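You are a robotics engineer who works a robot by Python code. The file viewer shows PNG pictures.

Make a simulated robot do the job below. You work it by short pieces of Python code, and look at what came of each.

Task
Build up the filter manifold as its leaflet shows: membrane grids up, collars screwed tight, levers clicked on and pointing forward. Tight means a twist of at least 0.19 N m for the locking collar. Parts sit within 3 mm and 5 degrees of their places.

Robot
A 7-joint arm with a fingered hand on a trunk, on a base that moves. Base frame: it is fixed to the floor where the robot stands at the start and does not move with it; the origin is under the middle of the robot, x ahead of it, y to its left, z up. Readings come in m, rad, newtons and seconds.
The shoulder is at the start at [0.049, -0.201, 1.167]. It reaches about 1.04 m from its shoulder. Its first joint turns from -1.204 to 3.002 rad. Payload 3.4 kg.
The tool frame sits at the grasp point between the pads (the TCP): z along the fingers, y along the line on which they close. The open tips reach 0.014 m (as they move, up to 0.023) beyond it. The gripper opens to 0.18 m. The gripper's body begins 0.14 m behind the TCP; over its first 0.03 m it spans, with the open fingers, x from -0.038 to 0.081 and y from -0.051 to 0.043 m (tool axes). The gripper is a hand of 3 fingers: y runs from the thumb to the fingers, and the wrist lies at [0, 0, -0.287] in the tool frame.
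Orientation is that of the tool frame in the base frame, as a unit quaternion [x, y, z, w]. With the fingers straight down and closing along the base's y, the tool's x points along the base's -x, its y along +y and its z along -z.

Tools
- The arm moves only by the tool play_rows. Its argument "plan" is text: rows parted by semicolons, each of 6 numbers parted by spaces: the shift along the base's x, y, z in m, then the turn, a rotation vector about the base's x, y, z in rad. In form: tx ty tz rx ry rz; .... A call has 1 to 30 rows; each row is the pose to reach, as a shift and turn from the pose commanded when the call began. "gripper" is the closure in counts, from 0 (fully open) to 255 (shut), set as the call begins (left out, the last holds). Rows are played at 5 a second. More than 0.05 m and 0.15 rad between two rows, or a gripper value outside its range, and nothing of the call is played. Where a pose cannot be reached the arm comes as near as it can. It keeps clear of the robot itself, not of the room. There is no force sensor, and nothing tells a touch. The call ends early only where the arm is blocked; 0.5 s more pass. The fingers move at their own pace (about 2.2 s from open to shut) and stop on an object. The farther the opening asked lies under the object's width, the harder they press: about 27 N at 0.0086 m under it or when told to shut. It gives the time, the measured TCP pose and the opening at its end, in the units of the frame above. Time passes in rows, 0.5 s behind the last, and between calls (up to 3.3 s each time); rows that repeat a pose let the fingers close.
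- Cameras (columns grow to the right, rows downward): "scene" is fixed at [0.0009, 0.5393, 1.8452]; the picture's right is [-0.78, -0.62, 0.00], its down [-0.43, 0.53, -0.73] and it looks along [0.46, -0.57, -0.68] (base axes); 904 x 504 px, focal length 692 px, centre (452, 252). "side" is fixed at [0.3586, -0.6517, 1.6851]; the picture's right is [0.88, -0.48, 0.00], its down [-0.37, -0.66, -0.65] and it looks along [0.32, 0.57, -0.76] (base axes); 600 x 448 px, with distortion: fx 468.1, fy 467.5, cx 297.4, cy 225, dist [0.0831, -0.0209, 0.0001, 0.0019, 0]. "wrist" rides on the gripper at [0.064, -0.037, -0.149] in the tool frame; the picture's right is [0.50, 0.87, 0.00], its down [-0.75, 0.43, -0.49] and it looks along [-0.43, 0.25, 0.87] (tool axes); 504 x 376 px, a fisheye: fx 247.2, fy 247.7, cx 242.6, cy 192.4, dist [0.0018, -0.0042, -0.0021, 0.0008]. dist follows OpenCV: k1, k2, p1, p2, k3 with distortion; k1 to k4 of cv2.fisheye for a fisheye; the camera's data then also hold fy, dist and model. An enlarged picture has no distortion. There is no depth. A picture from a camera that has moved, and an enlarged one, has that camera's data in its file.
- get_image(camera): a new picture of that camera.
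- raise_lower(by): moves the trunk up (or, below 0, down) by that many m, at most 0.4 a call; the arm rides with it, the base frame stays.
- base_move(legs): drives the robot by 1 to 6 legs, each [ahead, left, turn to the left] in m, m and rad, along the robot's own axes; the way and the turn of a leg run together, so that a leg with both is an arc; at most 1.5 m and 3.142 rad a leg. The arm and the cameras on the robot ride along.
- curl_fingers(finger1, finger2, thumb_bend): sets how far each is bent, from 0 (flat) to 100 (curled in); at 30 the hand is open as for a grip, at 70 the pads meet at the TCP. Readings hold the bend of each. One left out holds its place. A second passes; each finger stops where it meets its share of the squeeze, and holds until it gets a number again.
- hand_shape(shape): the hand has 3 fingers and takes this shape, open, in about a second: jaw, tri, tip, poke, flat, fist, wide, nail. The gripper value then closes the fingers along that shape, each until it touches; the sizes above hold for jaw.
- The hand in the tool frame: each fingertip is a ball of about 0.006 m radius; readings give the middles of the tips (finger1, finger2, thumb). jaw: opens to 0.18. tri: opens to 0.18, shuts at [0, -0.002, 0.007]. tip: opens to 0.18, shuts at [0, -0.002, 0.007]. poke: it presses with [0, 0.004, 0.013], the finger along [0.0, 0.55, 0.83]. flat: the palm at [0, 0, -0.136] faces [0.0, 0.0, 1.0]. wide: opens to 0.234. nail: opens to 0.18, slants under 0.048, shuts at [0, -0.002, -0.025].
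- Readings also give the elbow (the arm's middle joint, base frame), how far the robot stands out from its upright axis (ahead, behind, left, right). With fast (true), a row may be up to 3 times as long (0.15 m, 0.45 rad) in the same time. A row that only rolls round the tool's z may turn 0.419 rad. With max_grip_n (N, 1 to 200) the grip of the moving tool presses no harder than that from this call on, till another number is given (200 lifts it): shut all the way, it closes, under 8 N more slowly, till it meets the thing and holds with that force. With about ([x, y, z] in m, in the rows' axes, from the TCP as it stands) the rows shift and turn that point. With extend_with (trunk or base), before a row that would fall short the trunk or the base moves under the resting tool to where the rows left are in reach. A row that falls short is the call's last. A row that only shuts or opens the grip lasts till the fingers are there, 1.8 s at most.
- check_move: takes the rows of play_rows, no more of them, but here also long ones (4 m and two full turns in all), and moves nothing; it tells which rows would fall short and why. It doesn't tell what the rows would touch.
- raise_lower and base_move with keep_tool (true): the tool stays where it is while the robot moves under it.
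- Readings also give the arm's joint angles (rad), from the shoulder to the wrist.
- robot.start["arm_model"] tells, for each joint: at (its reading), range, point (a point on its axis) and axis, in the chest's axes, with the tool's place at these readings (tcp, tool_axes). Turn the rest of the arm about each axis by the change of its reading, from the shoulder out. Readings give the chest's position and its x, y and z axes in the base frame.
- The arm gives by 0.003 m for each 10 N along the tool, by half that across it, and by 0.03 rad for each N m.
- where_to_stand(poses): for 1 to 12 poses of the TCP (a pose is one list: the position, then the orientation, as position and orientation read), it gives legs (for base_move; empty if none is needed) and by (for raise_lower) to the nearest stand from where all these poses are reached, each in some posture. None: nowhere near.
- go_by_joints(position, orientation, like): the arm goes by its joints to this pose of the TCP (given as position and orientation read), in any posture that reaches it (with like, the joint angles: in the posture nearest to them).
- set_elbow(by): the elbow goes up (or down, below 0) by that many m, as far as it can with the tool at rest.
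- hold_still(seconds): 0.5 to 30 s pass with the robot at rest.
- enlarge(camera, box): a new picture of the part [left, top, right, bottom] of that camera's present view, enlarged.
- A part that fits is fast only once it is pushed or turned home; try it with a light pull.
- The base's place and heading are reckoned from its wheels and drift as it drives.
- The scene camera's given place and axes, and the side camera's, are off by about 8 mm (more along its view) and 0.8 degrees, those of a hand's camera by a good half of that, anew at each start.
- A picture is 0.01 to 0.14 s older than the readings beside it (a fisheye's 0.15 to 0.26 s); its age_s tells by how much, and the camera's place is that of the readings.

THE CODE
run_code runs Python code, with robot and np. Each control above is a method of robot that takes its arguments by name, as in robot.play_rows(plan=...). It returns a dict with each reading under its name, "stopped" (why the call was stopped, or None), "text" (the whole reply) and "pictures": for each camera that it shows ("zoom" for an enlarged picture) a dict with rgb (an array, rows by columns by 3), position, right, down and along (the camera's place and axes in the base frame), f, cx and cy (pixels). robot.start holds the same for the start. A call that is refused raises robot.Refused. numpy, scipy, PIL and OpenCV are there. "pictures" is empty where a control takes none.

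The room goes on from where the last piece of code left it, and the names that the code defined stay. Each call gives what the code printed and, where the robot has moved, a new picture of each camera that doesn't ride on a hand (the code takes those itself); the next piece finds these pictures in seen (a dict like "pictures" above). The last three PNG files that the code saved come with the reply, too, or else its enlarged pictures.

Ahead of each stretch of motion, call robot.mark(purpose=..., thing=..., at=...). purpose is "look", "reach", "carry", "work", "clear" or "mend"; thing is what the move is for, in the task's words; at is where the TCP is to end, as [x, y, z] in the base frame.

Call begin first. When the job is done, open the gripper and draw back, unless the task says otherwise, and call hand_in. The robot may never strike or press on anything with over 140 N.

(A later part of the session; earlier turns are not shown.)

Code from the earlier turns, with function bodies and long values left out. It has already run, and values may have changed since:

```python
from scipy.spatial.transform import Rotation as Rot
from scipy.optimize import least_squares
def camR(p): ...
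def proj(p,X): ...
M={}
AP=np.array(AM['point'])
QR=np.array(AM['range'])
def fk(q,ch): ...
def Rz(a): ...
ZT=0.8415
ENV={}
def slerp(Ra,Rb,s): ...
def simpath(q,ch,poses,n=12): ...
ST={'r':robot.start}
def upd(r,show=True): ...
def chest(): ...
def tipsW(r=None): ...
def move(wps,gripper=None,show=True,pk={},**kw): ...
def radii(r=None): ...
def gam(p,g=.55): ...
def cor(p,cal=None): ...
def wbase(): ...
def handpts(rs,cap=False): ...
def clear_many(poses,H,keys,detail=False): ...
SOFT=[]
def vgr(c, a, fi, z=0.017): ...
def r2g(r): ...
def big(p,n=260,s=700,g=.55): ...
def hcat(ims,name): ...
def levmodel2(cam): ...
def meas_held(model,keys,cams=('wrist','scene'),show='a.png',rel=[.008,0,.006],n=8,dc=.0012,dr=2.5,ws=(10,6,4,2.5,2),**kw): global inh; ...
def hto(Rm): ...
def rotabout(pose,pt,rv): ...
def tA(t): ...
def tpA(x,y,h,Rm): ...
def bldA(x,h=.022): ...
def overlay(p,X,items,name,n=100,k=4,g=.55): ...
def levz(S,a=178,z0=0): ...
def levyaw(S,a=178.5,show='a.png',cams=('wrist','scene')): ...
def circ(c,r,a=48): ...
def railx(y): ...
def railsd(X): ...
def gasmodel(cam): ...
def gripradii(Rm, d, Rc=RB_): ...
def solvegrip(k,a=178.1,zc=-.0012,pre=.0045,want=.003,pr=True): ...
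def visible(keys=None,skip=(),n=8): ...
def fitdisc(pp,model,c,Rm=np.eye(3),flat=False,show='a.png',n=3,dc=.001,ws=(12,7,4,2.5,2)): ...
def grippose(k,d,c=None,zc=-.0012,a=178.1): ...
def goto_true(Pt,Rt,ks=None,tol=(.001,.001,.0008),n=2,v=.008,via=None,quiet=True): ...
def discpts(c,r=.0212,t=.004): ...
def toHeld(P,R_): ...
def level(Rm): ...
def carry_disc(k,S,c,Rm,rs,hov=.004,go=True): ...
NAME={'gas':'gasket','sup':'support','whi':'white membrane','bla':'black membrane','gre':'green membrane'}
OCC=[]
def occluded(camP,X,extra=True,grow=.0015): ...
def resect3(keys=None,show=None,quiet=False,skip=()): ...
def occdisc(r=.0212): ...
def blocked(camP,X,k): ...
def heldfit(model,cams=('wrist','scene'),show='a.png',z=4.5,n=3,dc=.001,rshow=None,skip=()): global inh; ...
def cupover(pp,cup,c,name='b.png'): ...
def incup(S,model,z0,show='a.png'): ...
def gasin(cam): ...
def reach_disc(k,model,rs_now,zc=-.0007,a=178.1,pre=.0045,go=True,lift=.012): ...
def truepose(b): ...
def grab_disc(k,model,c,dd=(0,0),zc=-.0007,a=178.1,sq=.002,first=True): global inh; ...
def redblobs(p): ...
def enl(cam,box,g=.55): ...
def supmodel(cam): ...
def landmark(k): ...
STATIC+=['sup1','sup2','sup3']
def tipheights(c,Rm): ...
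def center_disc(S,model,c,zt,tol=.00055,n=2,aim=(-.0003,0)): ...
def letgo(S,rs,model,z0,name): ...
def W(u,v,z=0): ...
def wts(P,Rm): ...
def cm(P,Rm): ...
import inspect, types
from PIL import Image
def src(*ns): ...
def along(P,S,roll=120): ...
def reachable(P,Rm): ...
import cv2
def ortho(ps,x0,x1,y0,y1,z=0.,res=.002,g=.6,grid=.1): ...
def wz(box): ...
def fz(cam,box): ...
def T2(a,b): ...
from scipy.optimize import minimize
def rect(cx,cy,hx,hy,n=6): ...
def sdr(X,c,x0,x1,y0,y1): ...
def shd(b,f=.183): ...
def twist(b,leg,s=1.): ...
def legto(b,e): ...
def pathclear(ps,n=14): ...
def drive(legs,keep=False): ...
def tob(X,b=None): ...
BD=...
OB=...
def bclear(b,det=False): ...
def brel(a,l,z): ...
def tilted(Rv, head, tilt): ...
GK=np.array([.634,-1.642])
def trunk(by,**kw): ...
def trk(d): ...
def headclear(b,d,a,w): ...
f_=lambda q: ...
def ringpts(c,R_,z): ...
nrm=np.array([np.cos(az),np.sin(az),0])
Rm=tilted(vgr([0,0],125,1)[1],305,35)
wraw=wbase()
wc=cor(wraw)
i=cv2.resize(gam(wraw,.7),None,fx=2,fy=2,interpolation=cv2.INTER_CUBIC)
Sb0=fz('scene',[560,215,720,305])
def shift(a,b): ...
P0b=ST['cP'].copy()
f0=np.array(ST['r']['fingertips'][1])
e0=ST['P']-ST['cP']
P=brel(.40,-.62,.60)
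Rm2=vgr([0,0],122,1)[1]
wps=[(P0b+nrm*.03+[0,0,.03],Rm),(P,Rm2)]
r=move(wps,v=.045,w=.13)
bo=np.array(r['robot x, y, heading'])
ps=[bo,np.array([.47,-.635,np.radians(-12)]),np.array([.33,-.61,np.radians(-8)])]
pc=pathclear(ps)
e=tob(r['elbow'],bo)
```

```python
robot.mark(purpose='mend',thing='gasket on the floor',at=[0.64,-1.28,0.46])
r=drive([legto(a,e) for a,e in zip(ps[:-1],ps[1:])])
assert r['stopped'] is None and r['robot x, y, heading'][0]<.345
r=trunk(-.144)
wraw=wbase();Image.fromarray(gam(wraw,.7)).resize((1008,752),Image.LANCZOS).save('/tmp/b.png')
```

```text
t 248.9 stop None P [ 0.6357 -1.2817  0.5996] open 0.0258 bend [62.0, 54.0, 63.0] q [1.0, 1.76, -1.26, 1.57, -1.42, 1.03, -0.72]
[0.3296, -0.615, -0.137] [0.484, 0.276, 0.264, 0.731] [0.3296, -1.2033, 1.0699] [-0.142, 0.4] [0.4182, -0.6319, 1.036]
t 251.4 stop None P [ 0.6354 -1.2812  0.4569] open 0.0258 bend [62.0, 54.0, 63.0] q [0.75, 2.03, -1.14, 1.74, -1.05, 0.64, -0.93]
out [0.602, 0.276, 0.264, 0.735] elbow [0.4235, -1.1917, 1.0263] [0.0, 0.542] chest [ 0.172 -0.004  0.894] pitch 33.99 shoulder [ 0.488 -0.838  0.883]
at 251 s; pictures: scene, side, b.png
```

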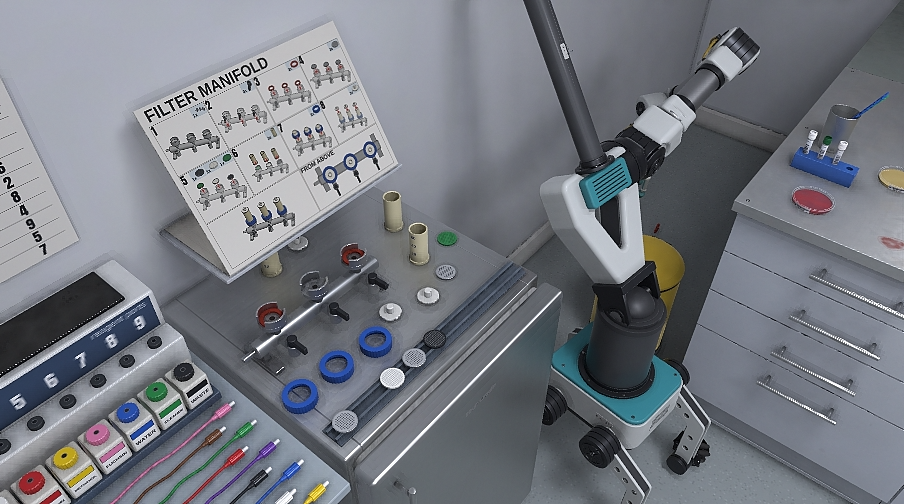

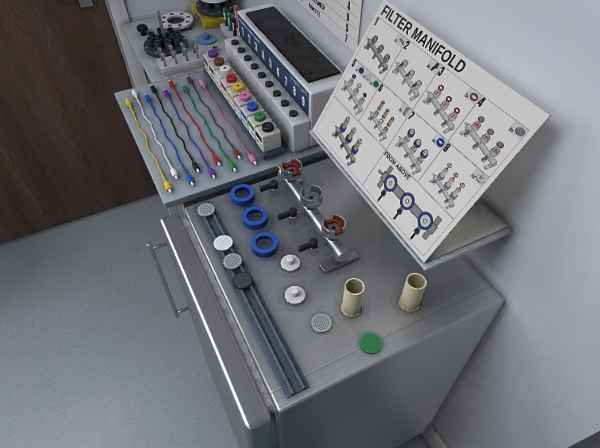

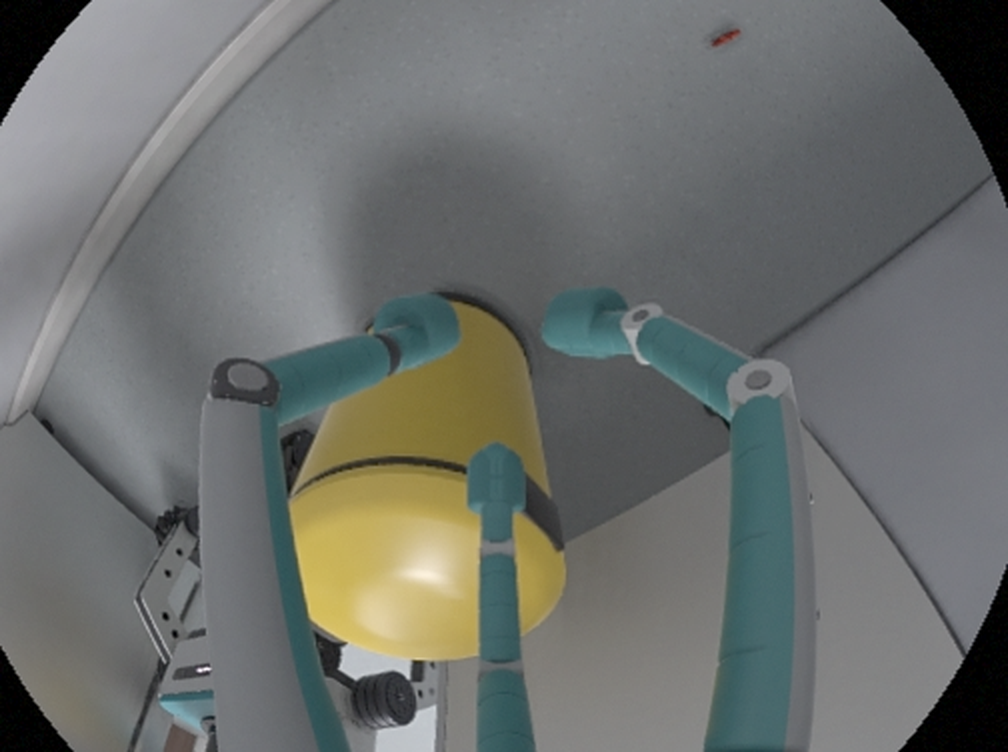

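```python
bo=np.array(r['robot x, y, heading']);ch=chest();sh=ch[0]+ch[1]@AP[1];hd=np.degrees(bo[2])
u=Rz(hd)@np.array([.72,.217,-.862]);u/=np.linalg.norm(u)
for L_ in (1.025,1.032,1.036,1.04,1.044,1.05,1.06):
    Pq=sh+u*L_;print(L_,cm(Pq,along(Pq,sh,120))[:230])
WH=np.concatenate([rect(sx*.205,sy*.191,.052,.031) for sx in(1,-1) for sy in(1,-1)]+[rect(sx*.205,sy*.125,.028,.036) for sx in(1,-1) for sy in(1,-1)])
def bclear(b,det=False):
    c,s=np.cos(b[2]),np.sin(b[2]);Rb=np.array([[c,-s],[s,c]]);Wp=WH@Rb.T+b[:2];Bp=BD@Rb.T+b[:2];Al=np.r_[Wp,Bp]
    d=dict(cab=sdr(Al,OB['cab'],0,.6,0,.6).min(),
      bench=sdr(Bp,OB['bench'],-1.5,0,-2,0).min(),
      plinth=min(sdr(Wp,OB['bench'],-1.5,0,-.085,-.055).min(),(np.linalg.norm(Wp-OB['bench']-[-.045,-.138],axis=1)-.022).min()),
      hand=sdr(Bp,OB['hand'],-.22,0,-.05,0).min(),
      bin=(np.linalg.norm(Al-OB['bin'],axis=1)-.124).min(),
      pedal=sdr(Wp,OB['pedal'],-.052,.052,-.07,0).min(),
      wall=(OB['wall']+.0257*Wp[:,1]-Wp[:,0]).min())
    return {k:round(float(v),3) for k,v in d.items()} if det else min(d.values())
def trk(d):
    p=np.radians(np.polyval(np.polyfit([0,.131,.275],[5.59,16.65,34.],2),-d));cx=.31*np.sin(p)+.001
    return p,cx+.018*np.cos(p),1.169+d*1.0-.018*np.sin(p),cx+.65*np.sin(p)+.08*np.cos(p)
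print([np.round(trk(d),3) for d in (0,-.133,-.275)])
def Dof(x,w):
    b=np.array([x[0],x[1],np.radians(x[2])]);p,f,z,A=trk(x[3]);c,s=np.cos(b[2]),np.sin(b[2])
    hc=min(.992+.0257*(b[1]+A*s+k*c)-(b[0]+A*c-k*s) for k in (w,-w))
    return np.linalg.norm(np.r_[shd(b,f)-GK,z-.021]),bclear(b),hc
for w in (.04,.09):
  for x0 in ([.39,-.76,-76,-.275],[.35,-.7,-58,-.275],[.31,-.67,-43,-.275],[.49,-.745,-3,-.2],[.48,-.69,-20,-.2],[.37,-.64,-10,-.27],[.5,-.75,5,-.2]):
    s=minimize(lambda x:(lambda D,c,h:D+30*max(0,.004-c)+30*max(0,.01-h)+30*max(0,-.275-x[3]))(*Dof(x,w)),x0,method='Nelder-Mead',options=dict(initial_simplex=np.array(x0)+np.r_[np.zeros((1,4)),np.diag([.02,.02,4,.02])],xatol=1e-4,fatol=1e-5,maxfev=3000))
    print(w,np.round(s.x,3),np.round(Dof(s.x,w),4),bclear(np.array([s.x[0],s.x[1],np.radians(s.x[2])]),True))
```

```text
1.025 every row is in reach
1.032 would fall short: row 1 (row 1: the arm is stretched; short by 0.006 m and 0.0 rad; no clear posture reaches the last pose from here; it does with the base 0.1 m ahead and 0.0 to the left; with extend_with the robot looks for a pl
1.036 would fall short: row 1 (row 1: the arm is stretched; short by 0.011 m and 0.017 rad; no clear posture reaches the last pose from here; it does with the base 0.1 m ahead and 0.0 to the left; with extend_with the robot looks for a 
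1.04 would fall short: row 1 (row 1: the arm is stretched; short by 0.017 m and 0.017 rad; no clear posture reaches the last pose from here; it does with the base 0.1 m ahead and 0.0 to the left; with extend_with the robot looks for a 
1.044 would fall short: row 1 (row 1: the arm is stretched; short by 0.022 m and 0.035 rad; no clear posture reaches the last pose from here; it does with the base 0.1 m ahead and 0.0 to the left; with extend_with the robot looks for a 
1.05 would fall short: row 1 (row 1: the arm is stretched; short by 0.031 m and 0.035 rad; no clear posture reaches the last pose from here; it does with the base 0.2 m ahead and 0.0 to the left; with extend_with the robot looks for a 
1.06 would fall short: row 1 (row 1: the arm is stretched; short by 0.044 m and 0.052 rad; no clear posture reaches the last pose from here; it does with the base 0.2 m ahead and 0.0 to the left; with extend_with the robot looks for a 
[array([0.098, 0.049, 1.167, 0.174]), array([0.294, 0.108, 1.031, 0.356]), array([0.593, 0.189, 0.884, 0.604])]
0.04 [  0.394  -0.71  -64.145  -0.275] [1.146  0.004  0.2666] {'cab': 0.022, 'bench': 0.02, 'plinth': 0.039, 'hand': 0.169, 'bin': 0.004, 'pedal': 0.004, 'wall': 0.25}
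0.04 [  0.362  -0.695 -56.549  -0.275] [1.1478 0.004  0.2329] {'cab': 0.004, 'bench': 0.007, 'plinth': 0.039, 'hand': 0.138, 'bin': 0.005, 'pedal': 0.004, 'wall': 0.268}
0.04 [  0.316  -0.666 -42.558  -0.275] [1.1548 0.004  0.1769] {'cab': 0.07, 'bench': 0.004, 'plinth': 0.055, 'hand': 0.096, 'bin': 0.011, 'pedal': 0.004, 'wall': 0.305}
0.04 [ 0.49  -0.755 -1.867 -0.202] [1.1605 0.004  0.01  ] {'cab': 0.173, 'bench': 0.026, 'plinth': 0.004, 'hand': 0.219, 'bin': 0.004, 'pedal': 0.089, 'wall': 0.21}
0.04 [  0.467  -0.733 -12.55   -0.216] [1.1489 0.004  0.01  ] {'cab': 0.132, 'bench': 0.014, 'plinth': 0.004, 'hand': 0.17, 'bin': 0.004, 'pedal': 0.047, 'wall': 0.197}
0.04 [ 0.36  -0.645 -8.089 -0.275] [1.1635 0.004  0.01  ] {'cab': 0.085, 'bench': 0.03, 'plinth': 0.062, 'hand': 0.08, 'bin': 0.06, 'pedal': 0.004, 'wall': 0.32}
0.04 [ 0.49  -0.755 -1.754 -0.2  ] [1.162  0.004  0.0129] {'cab': 0.172, 'bench': 0.026, 'plinth': 0.004, 'hand': 0.219, 'bin': 0.004, 'pedal': 0.089, 'wall': 0.21}
0.09 [  0.394  -0.71  -64.145  -0.275] [1.146  0.004  0.2221] {'cab': 0.022, 'bench': 0.02, 'plinth': 0.039, 'hand': 0.169, 'bin': 0.004, 'pedal': 0.004, 'wall': 0.25}
0.09 [  0.362  -0.695 -56.549  -0.275] [1.1478 0.004  0.1919] {'cab': 0.004, 'bench': 0.007, 'plinth': 0.039, 'hand': 0.138, 'bin': 0.005, 'pedal': 0.004, 'wall': 0.268}
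0.09 [  0.316  -0.666 -42.558  -0.275] [1.1548 0.004  0.1441] {'cab': 0.07, 'bench': 0.004, 'plinth': 0.055, 'hand': 0.096, 'bin': 0.011, 'pedal': 0.004, 'wall': 0.305}
0.09 [ 0.49  -0.755 -1.792 -0.202] [1.1607 0.004  0.0101] {'cab': 0.172, 'bench': 0.026, 'plinth': 0.004, 'hand': 0.219, 'bin': 0.004, 'pedal': 0.089, 'wall': 0.21}
0.09 [  0.479  -0.739 -13.808  -0.204] [1.1556 0.004  0.01  ] {'cab': 0.131, 'bench': 0.019, 'plinth': 0.004, 'hand': 0.18, 'bin': 0.004, 'pedal': 0.055, 'wall': 0.181}
0.09 [ 0.358 -0.661 -3.243 -0.275] [1.1611 0.004  0.01  ] {'cab': 0.086, 'bench': 0.004, 'plinth': 0.032, 'hand': 0.08, 'bin': 0.058, 'pedal': 0.004, 'wall': 0.339}
0.09 [ 0.49  -0.731 -1.472 -0.203] [1.1747 0.004  0.01  ] {'cab': 0.147, 'bench': 0.026, 'plinth': 0.004, 'hand': 0.218, 'bin': 0.027, 'pedal': 0.089, 'wall': 0.212}
at 251 s; pictures: scene, side
```

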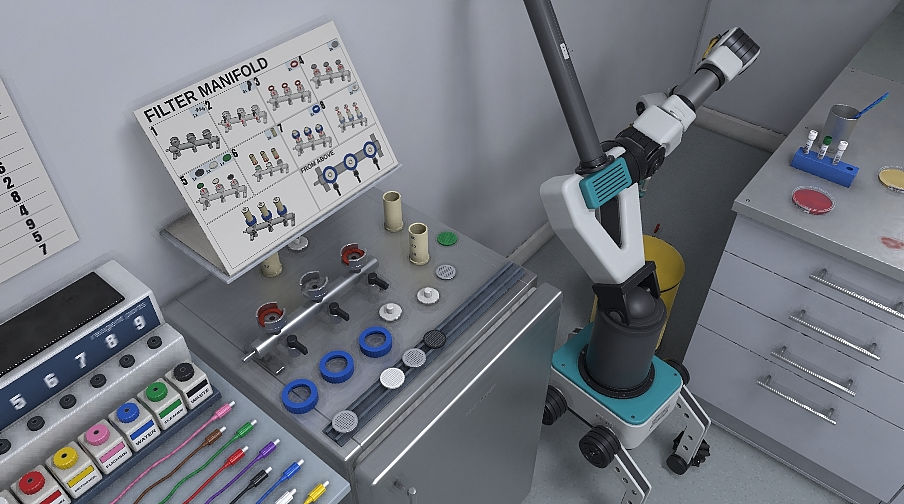

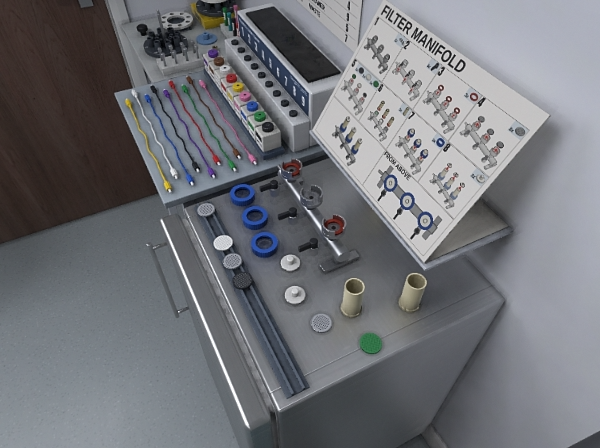

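```python
ch=chest();sh=ch[0]+ch[1]@AP[1]
def stretch(pT,u,ch,q5,q3,back=0.):
    sh=ch[0]+ch[1]@AP[1]
    def res(q):
        P,Rm,_=fk(q,ch);X=P+Rm@pT;d=X-sh;return np.r_[(d-u*(d@u))*30,(1.3-d@u),1e-3*(q[2]-q3)*10,1e-3*(q[4]-q5)]
    s=least_squares(res,np.array([1.2,0,q3,.3,q5,0.05,0.]),bounds=(QR[:,0],QR[:,1]));P,Rm,_=fk(s.x,ch);return s.x,(P+Rm@pT-sh)@u
u=Rz(hd)@np.array([.75,.02,-.862]);u/=np.linalg.norm(u)
for q5 in (-1.57,1.57):
  for q3 in (-1.2,0,1.2):
    q,L_=stretch(np.array([0,0,0.]),u,ch,q5,q3);q2,L2=stretch(np.array([0,.03,.0935]),u,ch,q5,q3)
    print(np.round(q,2),round(L_,4),np.round(q2,2),round(L2,4))
q2,L2=stretch(np.array([0,.03,.0935]),u,ch,1.57,0.)
for dq in (0,.1,.2,.3):
    q=q2.copy();q[3]+=dq;P_,R_,_=fk(q,ch);print(dq,round(np.linalg.norm(P_+R_@[0,.03,.0935]-sh),4),cm(P_,R_)[:260])
P_,R_,_=fk(np.array(ST['r']['joint angles']),ch);print('fk err',P_-ST['P'])
```

```text
[ 1.27  0.06 -1.16  0.24  1.56 -0.    0.21] 1.036 [ 1.35  0.09 -1.18  0.1  -2.75  0.02  1.07] 1.1258
[ 1.22 -0.   -0.03  0.03 -1.75  0.    1.74] 1.0295 [ 1.22 -0.02 -0.    0.26  1.56 -0.    1.57] 1.1331
[ 1.21 -0.07  1.17  0.13 -2.86  0.07  0.03] 1.031 [ 1.2  -0.07  1.21  0.12 -2.86  0.03  1.12] 1.1262
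[ 1.27  0.06 -1.15  0.24  1.57 -0.    0.97] 1.036 [ 1.28  0.06 -1.17  0.26  1.57 -0.    1.57] 1.1331
[ 1.22 -0.02  0.    0.24  1.57 -0.    0.08] 1.036 [ 1.22 -0.02 -0.    0.26  1.57 -0.    1.57] 1.1331
[ 1.27 -0.09  1.16  0.24  1.57 -0.   -1.03] 1.036 [ 1.28 -0.1   1.18  0.26  1.57 -0.    1.57] 1.1332
0 1.1331 would fall short: row 1 (row 1: joint 5 at its end (1 is at the shoulder); short by 0.011 m and 0.017 rad; another posture of the arm reaches the last pose; with extend_with the robot looks for a place from which the rows are in reach)
0.1 1.1319 would fall short: row 1 (row 1: joint 5 at its end (1 is at the shoulder); short by 0.013 m and 0.017 rad; another posture of the arm reaches the last pose; with extend_with the robot looks for a place from which the rows are in reach)
0.2 1.1281 would fall short: row 1 (row 1: joint 5 at its end (1 is at the shoulder); short by 0.011 m and 0.017 rad; another posture of the arm reaches the last pose; with extend_with the robot looks for a place from which the rows are in reach)
0.3 1.1217 would fall short: row 1 (row 1: joint 5 at its end (1 is at the shoulder); short by 0.008 m and 0.017 rad; another posture of the arm reaches the last pose; with extend_with the robot looks for a place from which the rows are in reach)
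fk err [0.0026 0.004  0.0052]
at 251 s; pictures: scene, side
```

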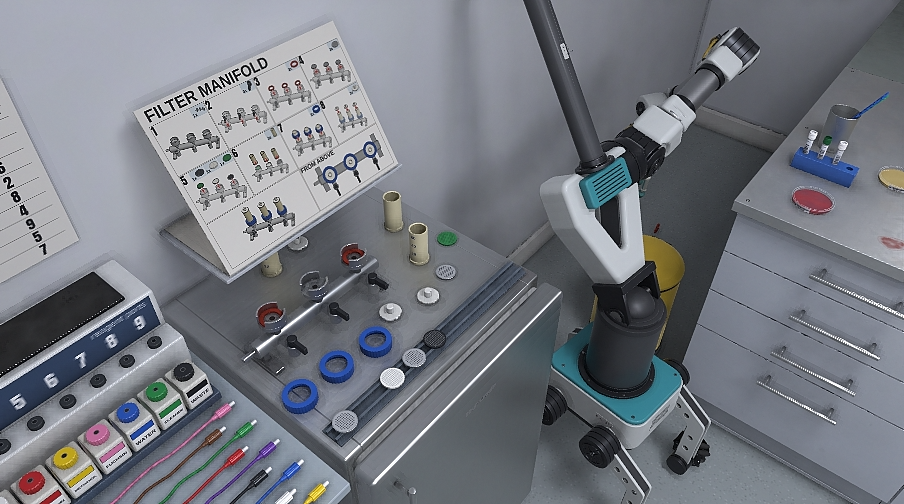

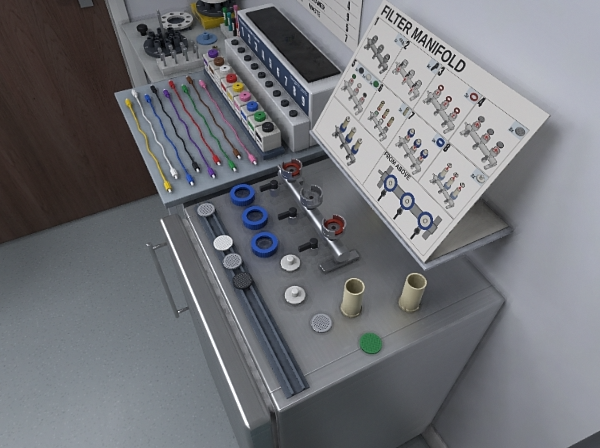

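```python
Sb=fz('scene',[560,90,760,202]);i=cv2.resize(gam(Sb,.55),None,fx=2,fy=2,interpolation=cv2.INTER_CUBIC)
q=np.array(ST['r']['joint angles']);J=fk(q,ch)[2]
for k,X in enumerate(J[:4]):
    u_,v_=proj(Sb,X)[0]*2;cv2.circle(i,(int(u_),int(v_)),4,(255,0,0),-1);cv2.putText(i,str(k+1),(int(u_)+5,int(v_)),0,.7,(255,0,0),2)
d=np.linalg.norm(sh-Sb['position']);u_,v_=proj(Sb,sh)[0]*2;zc=(sh-Sb['position'])@camR(Sb)[2]
for rr in (.05,.07): cv2.circle(i,(int(u_),int(v_)),int(2*Sb['f']*rr/zc),(0,0,255),1)
Image.fromarray(i).save('/tmp/a.png');print(J)
```

```text
[[ 0.4985 -0.7632  0.8836]
 [ 0.4881 -0.8375  0.8834]
 [ 0.4658 -0.9391  0.9334]
 [ 0.429  -1.1915  1.026 ]
 [ 0.4827 -1.2573  0.944 ]
 [ 0.639  -1.2764  0.7493]
 [ 0.6388 -1.2765  0.6942]]
at 251 s; pictures: a.png
```

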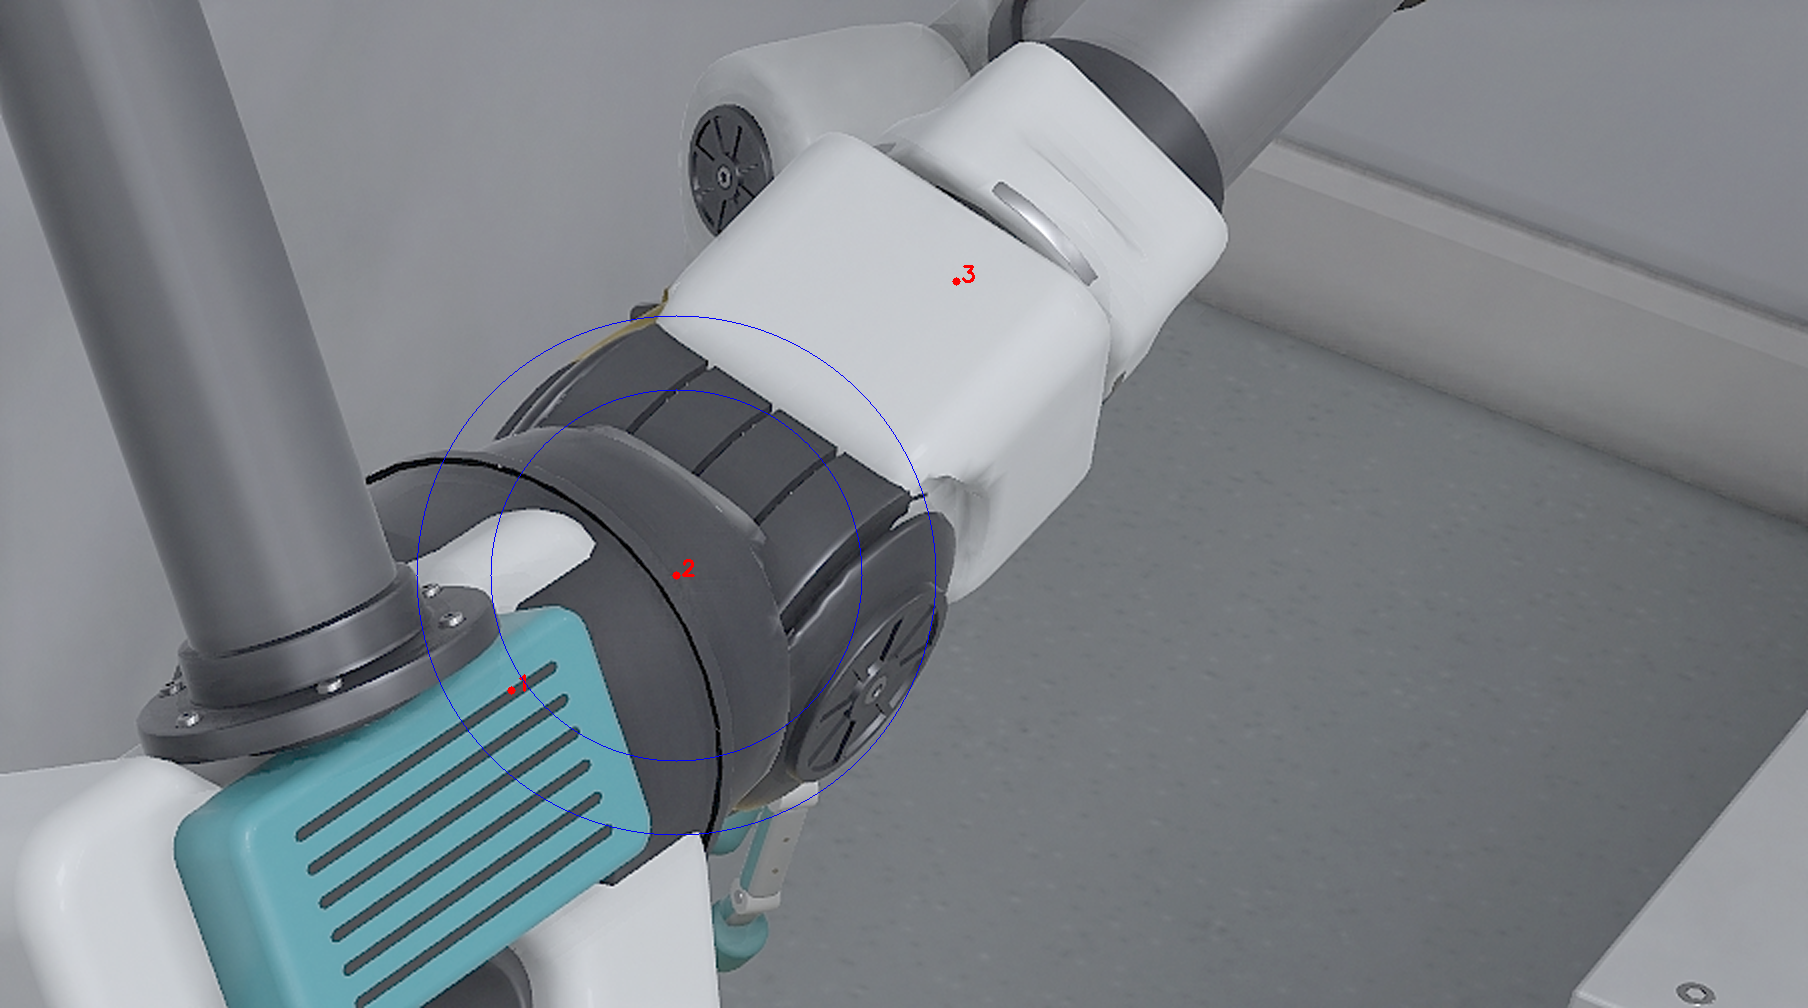

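```python
for w in (.04,.09):
  for h in range(-4,-33,-3):
    best=None
    for x in np.arange(.40,.60,.004):
        ys=None
        for y in np.arange(-.80,-.64,.002):
            if bclear(np.array([x,y,np.radians(h)]))>=.003: ys=y;break
        if ys is None: continue
        for d in np.arange(-.275,-.1,.002):
            p,f,z,A=trk(d);c,s=np.cos(np.radians(h)),np.sin(np.radians(h))
            if .992+.0257*(ys+A*s+w*c)-(x+A*c-w*s)>=.003: break
        D=Dof([x,ys,h,d],w)[0]
        if best is None or D<best[0]: best=(D,x,ys,d)
    print(w,h,np.round(best,3),bclear(np.array([best[1],best[2],np.radians(h)]),True))
```

```text
0.04 -4 [ 1.152  0.4   -0.694 -0.255] {'cab': 0.12, 'bench': 0.015, 'plinth': 0.003, 'hand': 0.121, 'bin': 0.034, 'pedal': 0.012, 'wall': 0.294}
0.04 -7 [ 1.144  0.404 -0.702 -0.253] {'cab': 0.137, 'bench': 0.017, 'plinth': 0.003, 'hand': 0.118, 'bin': 0.017, 'pedal': 0.004, 'wall': 0.279}
0.04 -10 [ 1.14   0.416 -0.71  -0.247] {'cab': 0.151, 'bench': 0.019, 'plinth': 0.006, 'hand': 0.123, 'bin': 0.004, 'pedal': 0.004, 'wall': 0.257}
0.04 -13 [ 1.145  0.432 -0.706 -0.239] {'cab': 0.124, 'bench': 0.034, 'plinth': 0.021, 'hand': 0.133, 'bin': 0.004, 'pedal': 0.007, 'wall': 0.232}
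0.04 -16 [ 1.149  0.444 -0.7   -0.235] {'cab': 0.101, 'bench': 0.039, 'plinth': 0.038, 'hand': 0.142, 'bin': 0.004, 'pedal': 0.006, 'wall': 0.211}
0.04 -19 [ 1.152  0.512 -0.744 -0.199] {'cab': 0.11, 'bench': 0.04, 'plinth': 0.026, 'hand': 0.205, 'bin': 0.004, 'pedal': 0.069, 'wall': 0.135}
0.04 -22 [ 1.155  0.528 -0.746 -0.193] {'cab': 0.094, 'bench': 0.057, 'plinth': 0.041, 'hand': 0.217, 'bin': 0.003, 'pedal': 0.074, 'wall': 0.112}
0.04 -25 [ 1.157  0.484 -0.69  -0.225] {'cab': 0.048, 'bench': 0.071, 'plinth': 0.085, 'hand': 0.185, 'bin': 0.004, 'pedal': 0.005, 'wall': 0.152}
0.04 -28 [ 1.161  0.5   -0.688 -0.221] {'cab': 0.027, 'bench': 0.086, 'plinth': 0.102, 'hand': 0.204, 'bin': 0.004, 'pedal': 0.007, 'wall': 0.131}
0.04 -31 [ 1.163  0.512 -0.686 -0.219] {'cab': 0.007, 'bench': 0.1, 'plinth': 0.117, 'hand': 0.222, 'bin': 0.004, 'pedal': 0.005, 'wall': 0.115}
0.09 -4 [ 1.154  0.4   -0.694 -0.253] {'cab': 0.12, 'bench': 0.015, 'plinth': 0.003, 'hand': 0.121, 'bin': 0.034, 'pedal': 0.012, 'wall': 0.294}
0.09 -7 [ 1.146  0.404 -0.702 -0.251] {'cab': 0.137, 'bench': 0.017, 'plinth': 0.003, 'hand': 0.118, 'bin': 0.017, 'pedal': 0.004, 'wall': 0.279}
0.09 -10 [ 1.144  0.416 -0.71  -0.243] {'cab': 0.151, 'bench': 0.019, 'plinth': 0.006, 'hand': 0.123, 'bin': 0.004, 'pedal': 0.004, 'wall': 0.257}
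0.09 -13 [ 1.149  0.432 -0.706 -0.235] {'cab': 0.124, 'bench': 0.034, 'plinth': 0.021, 'hand': 0.133, 'bin': 0.004, 'pedal': 0.007, 'wall': 0.232}
0.09 -16 [ 1.155  0.444 -0.7   -0.229] {'cab': 0.101, 'bench': 0.039, 'plinth': 0.038, 'hand': 0.142, 'bin': 0.004, 'pedal': 0.006, 'wall': 0.211}
0.09 -19 [ 1.161  0.456 -0.696 -0.223] {'cab': 0.083, 'bench': 0.046, 'plinth': 0.053, 'hand': 0.153, 'bin': 0.004, 'pedal': 0.004, 'wall': 0.192}
0.09 -22 [ 1.165  0.472 -0.694 -0.217] {'cab': 0.067, 'bench': 0.059, 'plinth': 0.068, 'hand': 0.169, 'bin': 0.003, 'pedal': 0.007, 'wall': 0.17}
0.09 -25 [ 1.17   0.484 -0.69  -0.213] {'cab': 0.048, 'bench': 0.071, 'plinth': 0.085, 'hand': 0.185, 'bin': 0.004, 'pedal': 0.005, 'wall': 0.152}
0.09 -28 [ 1.175  0.5   -0.688 -0.207] {'cab': 0.027, 'bench': 0.086, 'plinth': 0.102, 'hand': 0.204, 'bin': 0.004, 'pedal': 0.007, 'wall': 0.131}
0.09 -31 [ 1.18   0.512 -0.686 -0.203] {'cab': 0.007, 'bench': 0.1, 'plinth': 0.117, 'hand': 0.222, 'bin': 0.004, 'pedal': 0.005, 'wall': 0.115}
at 251 s; pictures: none, as the robot has not moved
```

```python
if 'robot0' not in globals(): robot0=robot
class Proxy:
    def __init__(s): s.psi=0.;s.t=np.zeros(3);s.start=robot0.start;s.Refused=robot0.Refused;s.raw=None
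    @property
    def Q(s): return Rz(s.psi)
    def pic(s,p):
        p=dict(p);p['position']=s.Q@np.array(p['position'])+s.t
        for k in ('right','down','along'): p[k]=s.Q@np.array(p[k])
        return p
    def out(s,r,cam=None):
        r0=r;r=dict(r);Q=s.Q
        if 'position' in r and 'fingertips' in r:
            if cam!='query': s.raw=r0
            for k in ('position','elbow','chest position'): r[k]=np.round(Q@np.array(r[k])+s.t,4).tolist()
            r['orientation']=Rot.from_matrix(Q@Rot.from_quat(r['orientation']).as_matrix()).as_quat().tolist()
            r['chest axes']=(np.array(r['chest axes'])@Q.T).tolist()
            b=r['robot x, y, heading'];X=Q@np.array([b[0],b[1],0])+s.t;r['robot x, y, heading']=[round(float(X[0]),4),round(float(X[1]),4),round(float(b[2]+np.radians(s.psi)),4)]
        if r.get('pictures'): r['pictures']={k:(s.pic(p) if (k=='wrist' or (k=='zoom' and cam=='wrist')) else p) for k,p in r['pictures'].items()}
        return r
    def plan(s,t):
        Qi=s.Q.T;o=[]
        for row in t.split(';'):
            v=np.array(row.split(),float);o.append(' '.join('%.5f'%x for x in np.r_[Qi@v[:3],Qi@v[3:]]))
        return '; '.join(o)
    def pos(s,P): return [float(v) for v in s.Q.T@(np.array(P)-s.t)]
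    def qua(s,q): return [float(v) for v in Rot.from_matrix(s.Q.T@Rot.from_quat(q).as_matrix()).as_quat()]
    def play_rows(s,plan,**kw):
        if 'about' in kw: kw['about']=[float(v) for v in s.Q.T@np.array(kw['about'])]
        return s.out(robot0.play_rows(plan=s.plan(plan),**kw))
    def check_move(s,plan,**kw): return s.out(robot0.check_move(plan=s.plan(plan),**kw),'query')
    def go_by_joints(s,position,orientation,**kw): return s.out(robot0.go_by_joints(position=s.pos(position),orientation=s.qua(orientation),**kw))
    def where_to_stand(s,poses): return robot0.where_to_stand(poses=[s.pos(p[:3])+s.qua(p[3:]) for p in poses])
    def mark(s,purpose,thing,at): return robot0.mark(purpose=purpose,thing=thing,at=[round(v,4) for v in s.pos(at)])
    def get_image(s,camera): return s.out(robot0.get_image(camera=camera),'query')
    def enlarge(s,camera,box):
        r=dict(robot0.enlarge(camera=camera,box=box))
        if camera=='wrist': r['pictures']={k:s.pic(p) for k,p in r['pictures'].items()}
        return r
    def __getattr__(s,n):
        f=getattr(robot0,n);return lambda **kw:s.out(f(**kw))
RP=Proxy();RP.raw=ST['r']
def reframe(dpsi,dt,about=np.zeros(3)):
    # new_map = Rz(dpsi)(old-about)+about+dt
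    Q=Rz(dpsi);T=lambda X:Q@(np.array(X)-about)+about+dt
    RP.t=T(RP.t);RP.psi+=dpsi;ST['cP']=T(ST['cP']);ST['cR']=Q@ST['cR'];upd(RP.out(RP.raw),False);ST['gt']=None
    print('frame psi %.3f t %s'%(RP.psi,np.round(RP.t,4)))
robot=RP
bo=np.array(ST['r']['robot x, y, heading'])
ps=[bo,np.array([.14,-.583,np.radians(-11)]),np.array([.075,-.50,np.radians(-3)]),np.array([.085,-.16,0])]
print([np.round(c,3) for c in pathclear(ps)])
print({k:np.round(v[0],4) for k,v in M.items()},NAME,SOFT)
```

```text
[array([0.031, 0.031, 0.029, 0.03 , 0.031, 0.031, 0.032, 0.033, 0.035, 0.037, 0.04 , 0.04 , 0.041, 0.041]), array([0.041, 0.043, 0.034, 0.027, 0.017, 0.011, 0.015, 0.023, 0.03 , 0.038, 0.045, 0.053, 0.061, 0.069]), array([0.069, 0.069, 0.069, 0.07 , 0.071, 0.071, 0.072, 0.073, 0.074, 0.074, 0.075, 0.072, 0.069, 0.068])]
{'gas1': array([0.5251, 0.0691, 0.867 ]), 'gas2': array([ 0.5224, -0.1439,  0.8668]), 'gas3': array([ 0.5002, -0.3358,  0.8667]), 'green': array([ 0.6795, -0.3447,  0.8543]), 'sup1': array([0.527 , 0.1262, 0.8671]), 'white': array([0.5233, 0.0121, 0.8669]), 'sup2': array([ 0.5215, -0.0449,  0.8671]), 'black': array([ 0.5196, -0.1017,  0.8669]), 'sup3': array([ 0.6184, -0.2618,  0.8546]), 'col1': array([0.6257, 0.1342, 0.8687]), 'col2': array([0.6204, 0.0507, 0.8687]), 'col3': array([ 0.6042, -0.0336,  0.8687]), 'fun1': array([ 0.6893, -0.262 ,  0.9325]), 'cupL': array([0.7362, 0.0813, 0.9514]), 'cupM': array([ 0.7329, -0.0187,  0.9514]), 'cupR': array([ 0.7297, -0.1189,  0.9513]), 'valveL': array([0.6899, 0.0823, 0.9016]), 'valveM': array([ 0.6864, -0.0171,  0.9013]), 'valveR': array([ 0.6825, -0.1174,  0.9022]), 'lid1': array([ 0.6317, -0.1061,  0.8606]), 'lid2': array([ 0.6015, -0.1832,  0.8606]), 'lid3': array([ 0.9164, -0.1331,  0.8602]), 'fun2': array([ 0.7998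, -0.3083,  0.9322]), 'fun3': array([ 0.9064, -0.0501,  0.85  ]), 'fub1': array([ 0.6893, -0.262 ,  0.9325]), 'fub2': array([ 0.7998, -0.3083,  0.9322]), 'fub3': array([ 0.9064, -0.0501,  0.85  ])} {'gas': 'gasket', 'sup': 'support', 'whi': 'white membrane', 'bla': 'black membrane', 'gre': 'green membrane'} []
at 251 s; pictures: none, as the robot has not moved
```

```python
print(type(robot), robot is RP, type(robot0))
```

```text
<class '__main__.Robot'> False <class '__main__.Robot'>
at 251 s; pictures: none, as the robot has not moved
```

```python
def recode(co,a,b):
    return co.replace(co_names=tuple(b if n==a else n for n in co.co_names),co_consts=tuple(recode(c,a,b) if isinstance(c,types.CodeType) else c for c in co.co_consts))
def uses(co,a): return a in co.co_names or any(uses(c,a) for c in co.co_consts if isinstance(c,types.CodeType))
done=[]
for k,v in list(globals().items()):
    if isinstance(v,types.FunctionType) and v.__globals__ is globals() and uses(v.__code__,'robot'): v.__code__=recode(v.__code__,'robot','RP');done.append(k)
for k,v in Proxy.__dict__.items():
    if isinstance(v,types.FunctionType): v.__code__=recode(v.__code__,'robot0','robot')
print(done)
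p=wbase();print(p['position'],RP.psi)
def optlegs(ps,free):
    x0=np.concatenate([ps[i]*[1,1,.3] for i in free])
    def mk(x):
        o=list(ps)
        for j,i in enumerate(free): o[i]=x[3*j:3*j+3]/[1,1,.3]
        return o
    def f(x):
        c=np.concatenate(pathclear(mk(x),12));return np.log(np.exp(-c/.004).sum())*.004+.02*np.abs(x-x0).sum()
    s=minimize(f,x0,method='Nelder-Mead',options=dict(maxfev=400,initial_simplex=x0+np.r_[np.zeros((1,len(x0))),np.eye(len(x0))*.02]));return mk(s.x)
ps=optlegs([bo,np.array([.11,-.57,np.radians(-8)]),np.array([.075,-.16,0])],[1]);print(np.round(ps,3),[np.round(c,3) for c in pathclear(ps)])
def fingerrs(k,R_,a,zc):
    c=M[k][0];P,Rm=vgr(c,a,1,z=c[2]-ZT+zc+.0073);keys=[n for n in ENV if n!=k and n!='table']
    return [clear_many([(P,Rm)],handpts(np.ones(3)*r),keys,True)[0] for r in (R_+.006,R_+.011)]
for a in range(130,250,10): print(a,fingerrs('col3',.030,a,-.009),fingerrs('col1',.030,a,-.009))
```

```text
['zoom', 'look', 'wbase', 'play', 'curl', 'carry_disc', 'reach_disc', 'enl', 'cm', 'letgo', 'wts', 'drive', 'trunk']
[ 0.6938 -1.3283  0.6048] 0.0
[[ 0.33  -0.615 -0.137]
 [ 0.078 -0.57  -0.146]
 [ 0.075 -0.16   0.   ]] [array([0.031, 0.031, 0.033, 0.035, 0.038, 0.041, 0.04 , 0.038, 0.038, 0.038, 0.038, 0.037, 0.042, 0.045]), array([0.045, 0.046, 0.047, 0.049, 0.052, 0.055, 0.058, 0.062, 0.065, 0.07 , 0.075, 0.079, 0.078, 0.078])]
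130 [(-5.2, 'levM', 'f2b'), (-5.8, 'levM', 'f2b')] [(7.0, 'col2', 'f0c'), (4.2, 'col2', 'f0c')]
140 [(-6.6, 'levM', 'f2b'), (-5.9, 'levM', 'f2b')] [(4.2, 'col2', 'f0c'), (1.3, 'col2', 'f0c')]
150 [(2.5, 'levM', 'f2b'), (4.0, 'levM', 'f2b')] [(3.8, 'col2', 'f0c'), (1.0, 'col2', 'f0c')]
160 [(11.1, 'levM', 'f2b'), (7.7, 'lid1', 'f0c')] [(6.0, 'col2', 'f0c'), (3.1, 'col2', 'f0c')]
170 [(9.8, 'lid1', 'f0c'), (6.0, 'lid1', 'f0c')] [(0.6, 'levL', 'f0b'), (1.5, 'levL', 'f0b')]
180 [(10.2, 'col2', 'f2c'), (7.2, 'lid1', 'f0c')] [(-6.7, 'levL', 'f0b'), (-5.4, 'levL', 'f0b')]
190 [(6.6, 'col2', 'f2c'), (3.3, 'col2', 'f2c')] [(-9.1, 'levL', 'f0b'), (-11.1, 'levL', 'f0b')]
200 [(5.5, 'col2', 'f2c'), (2.2, 'col2', 'f2c')] [(-1.8, 'levL', 'f0b'), (-3.0, 'levL', 'f0b')]
210 [(7.1, 'col2', 'f2c'), (3.8, 'col2', 'f2c')] [(4.0, 'levL', 'f0b'), (2.1, 'levL', 'f0b')]
220 [(11.0, 'col2', 'f2c'), (8.2, 'col2', 'f2c')] [(12.7, 'valveL', 'f0b'), (11.3, 'valveL', 'f0b')]
230 [(16.3, 'valveM', 'f0b'), (14.8, 'col2', 'f2c')] [(18.1, 'foot1', 'f0c'), (14.7, 'foot1', 'f0c')]
240 [(5.8, 'levM', 'f0b'), (5.6, 'levM', 'f0b')] [(12.1, 'col2', 'f1c'), (9.8, 'col2', 'f1c')]
at 251 s; pictures: none, as the robot has not moved
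```

```python
RP.mark(purpose='mend',thing='collar, to rake the gasket',at=[0.55,-0.15,0.99])
r=trunk(.262)
hd=np.degrees(bo[2]);P=brel(.45,-.02,.99);Rm=vgr([0,0],176+hd,1)[1]
mid=(brel(.44,-.45,.90),slerp(ST['cR'],Rm,.4))
q=simpath(np.array(r['joint angles']),chest(),[('m',*mid),('b',P,Rm)]);print(P)
r=move([mid,(P,Rm)],v=.048,w=.14,blend=.1,gripper=r2g(.041));print(r['elbow'],r['stands out'],radii())
assert r['stopped'] is None
r=drive([legto(a,e) for a,e in zip(ps[:-1],ps[1:])])
wraw=wbase();Image.fromarray(gam(wraw,.7)).resize((1008,752),Image.LANCZOS).save('/tmp/b.png')
```

```text
t 255.2 stop None P [ 0.6365 -1.2811  0.7181] open 0.0258 bend [62.0, 54.0, 63.0] q [0.24, 1.65, -0.62, 1.45, -1.42, 1.09, -0.7]
out [0.485, 0.276, 0.264, 0.731] elbow [0.3245, -1.2063, 1.1667] [-0.262, 0.28] chest [ 0.037 -0.005  1.157] pitch 6.37 shoulder [ 0.356 -0.82   1.155]
   m [ 0.63  1.38 -0.29  1.79 -1.68  1.83 -0.42] 0.0 [ 0.37 -1.2   1.1 ]
   b [ 1.56  0.44 -1.1   1.82 -1.57  2.01  0.37] 0.0 [ 0.69 -1.01  1.13]
[ 0.7729 -0.6953  0.99  ]
t 260.2 stop None P [ 0.7712 -0.6959  0.9924] open 0.0829 bend [52.0, 52.0, 52.0] q [1.85, 0.52, -1.44, 1.84, -1.38, 1.74, 0.36] | err mm [-1.7 -0.6  2.4] deg [-0.23 -0.28  0.01]
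[0.6731, -1.0298, 1.2172] [0.556, 0.276, 0.264, 0.437] (array([0.0471, 0.0484, 0.0469]), array([0.0063, 0.0066, 0.0068]))
t 264.4 stop None P [ 0.5226 -0.1825  0.9911] open 0.0829 bend [52.0, 52.0, 52.0] q [1.84, 0.52, -1.44, 1.84, -1.38, 1.74, 0.36]
[0.0761, -0.1612, 0.004] [0.557, 0.282, 0.264, 0.439] [0.4711, -0.5272, 1.2174] [-0.262, 0.281] [0.1125, -0.1627, 1.1554]
at 264 s; pictures: scene, side, b.png
```

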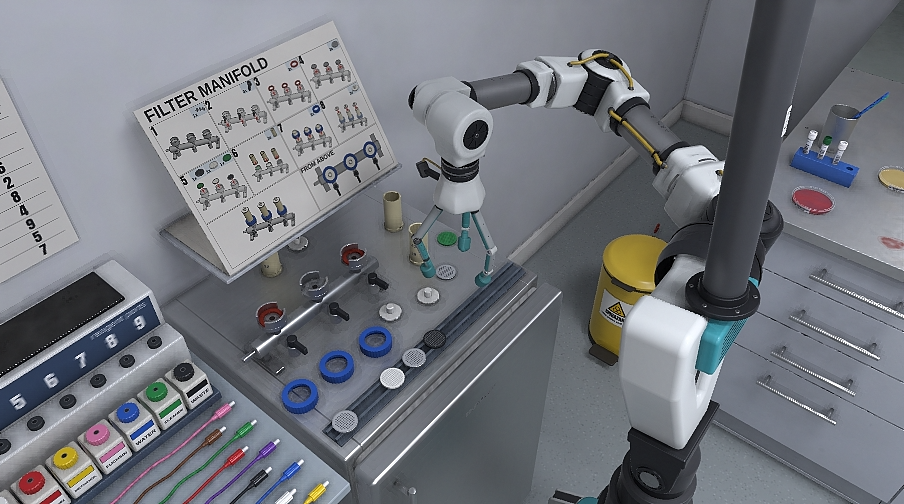

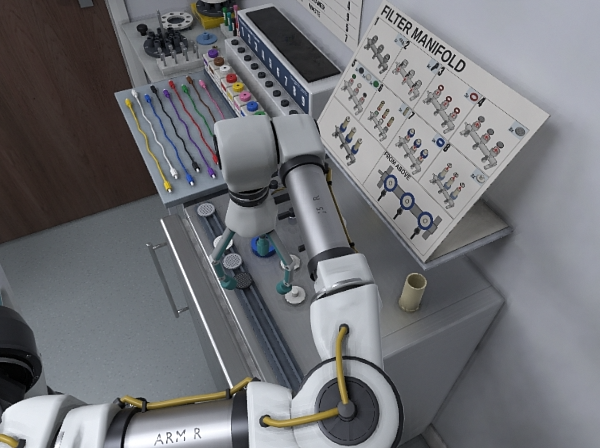

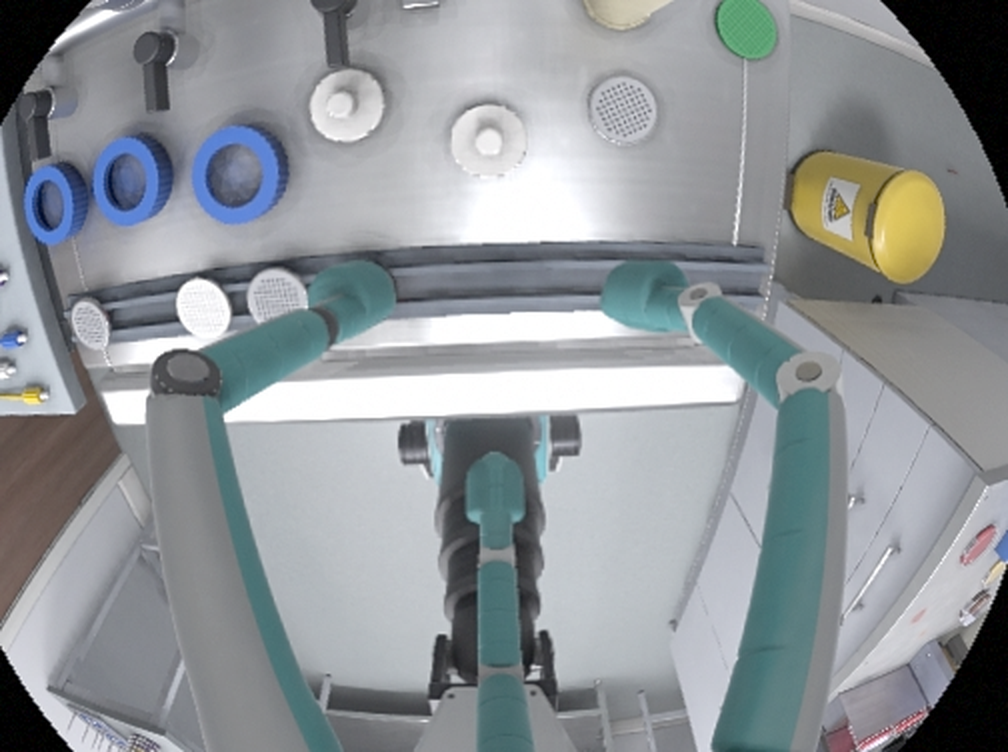

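```python
def coarsereg(keys=None,rng=.03,show='/tmp/a.png'):
    b=wbase();q=cor(b);g=cv2.GaussianBlur(gam(b,.7).astype(np.float32),(0,0),1.0)
    gx=cv2.Sobel(g,cv2.CV_32F,1,0)/8;gy=cv2.Sobel(g,cv2.CV_32F,0,1)/8;Gm=np.minimum(np.sqrt((gx**2+gy**2).sum(2)),14)
    keys=keys or [k for k in STATIC+['col1','col2','col3'] if k in ENV];X=np.concatenate([circ(M[k][0],M[k][1],24) for k in set(keys)])
    ab=np.array([*ST['P'][:2],0]);best=[]
    def sc(x,Gm=Gm):
        # map -> present frame
        Y=(X-ab-[x[0],x[1],0])@Rz(x[2])+ab;uv=proj(q,Y);ok=(uv[:,0]>2)&(uv[:,0]<501)&(uv[:,1]>2)&(uv[:,1]<373)
        return cv2.remap(Gm,uv[ok,0][None].astype(np.float32),uv[ok,1][None].astype(np.float32),cv2.INTER_LINEAR).sum()
    for dx in np.arange(-rng,rng,.002):
        for dy in np.arange(-rng,rng,.002):
            for dp in (-1.6,-.8,0,.8,1.6): best.append((sc((dx,dy,dp)),dx,dy,dp))
    best.sort(reverse=True);s=minimize(lambda x:-sc(x*[1,1,300]),np.array(best[0][1:])/[1,1,300],method='Nelder-Mead',options=dict(initial_simplex=np.array(best[0][1:])/[1,1,300]+np.r_[np.zeros((1,3)),np.eye(3)*.001],xatol=1e-5))
    x=s.x*[1,1,300];print('coarse',np.round(x,4),round(-s.fun),[round(b_[0]) for b_ in best[:40:8]])
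    reframe(x[2],np.array([x[0],x[1],0]),ab)
    q=cor(wbase());i=cv2.resize(gam(b,.7),None,fx=2,fy=2,interpolation=cv2.INTER_CUBIC)
    for u,v in proj(q,X): cv2.circle(i,(int(2*u+1),int(2*v+1)),1,(255,0,0),-1)
    Image.fromarray(i).save(show)
def finereg(bias=np.array([.0008,-.0015,0])):
    resect3(quiet=True);rv=np.degrees(Rot.from_matrix(ST['tR']@ST['R'].T).as_rotvec());d=ST['tP']-ST['P']
    print('true-read mm',(d*1000).round(1),'deg',rv.round(2))
    reframe(rv[2],(d-bias*0)*[1,1,0],np.array([*ST['P'][:2],0]));resect3(show='r.png')
OCC[:]=[]
coarsereg();finereg()
```

```text
coarse [ 0.0076  0.0001 -0.1819] 3233 [3215, 2982, 2852, 2779, 2682]
frame psi -0.182 t [0.0082 0.0018 0.    ]
true-read mm [-1.   2.8  0.4] deg [-0.29 -0.02 -0.22]
frame psi -0.401 t [0.0079 0.0066 0.    ]
resect 0.95 ['lid2 47/48', 'lid1 45/48', 'sup3 48/48', 'green 47/48', 'sup1 38/48', 'white 33/33'] true-cmd mm [-0.2 -0.   0.3] deg [-0.29 -0.06 -0.01] true-read [-0.2 -0.1  0.3]
at 264 s; pictures: a.png, r.png
```

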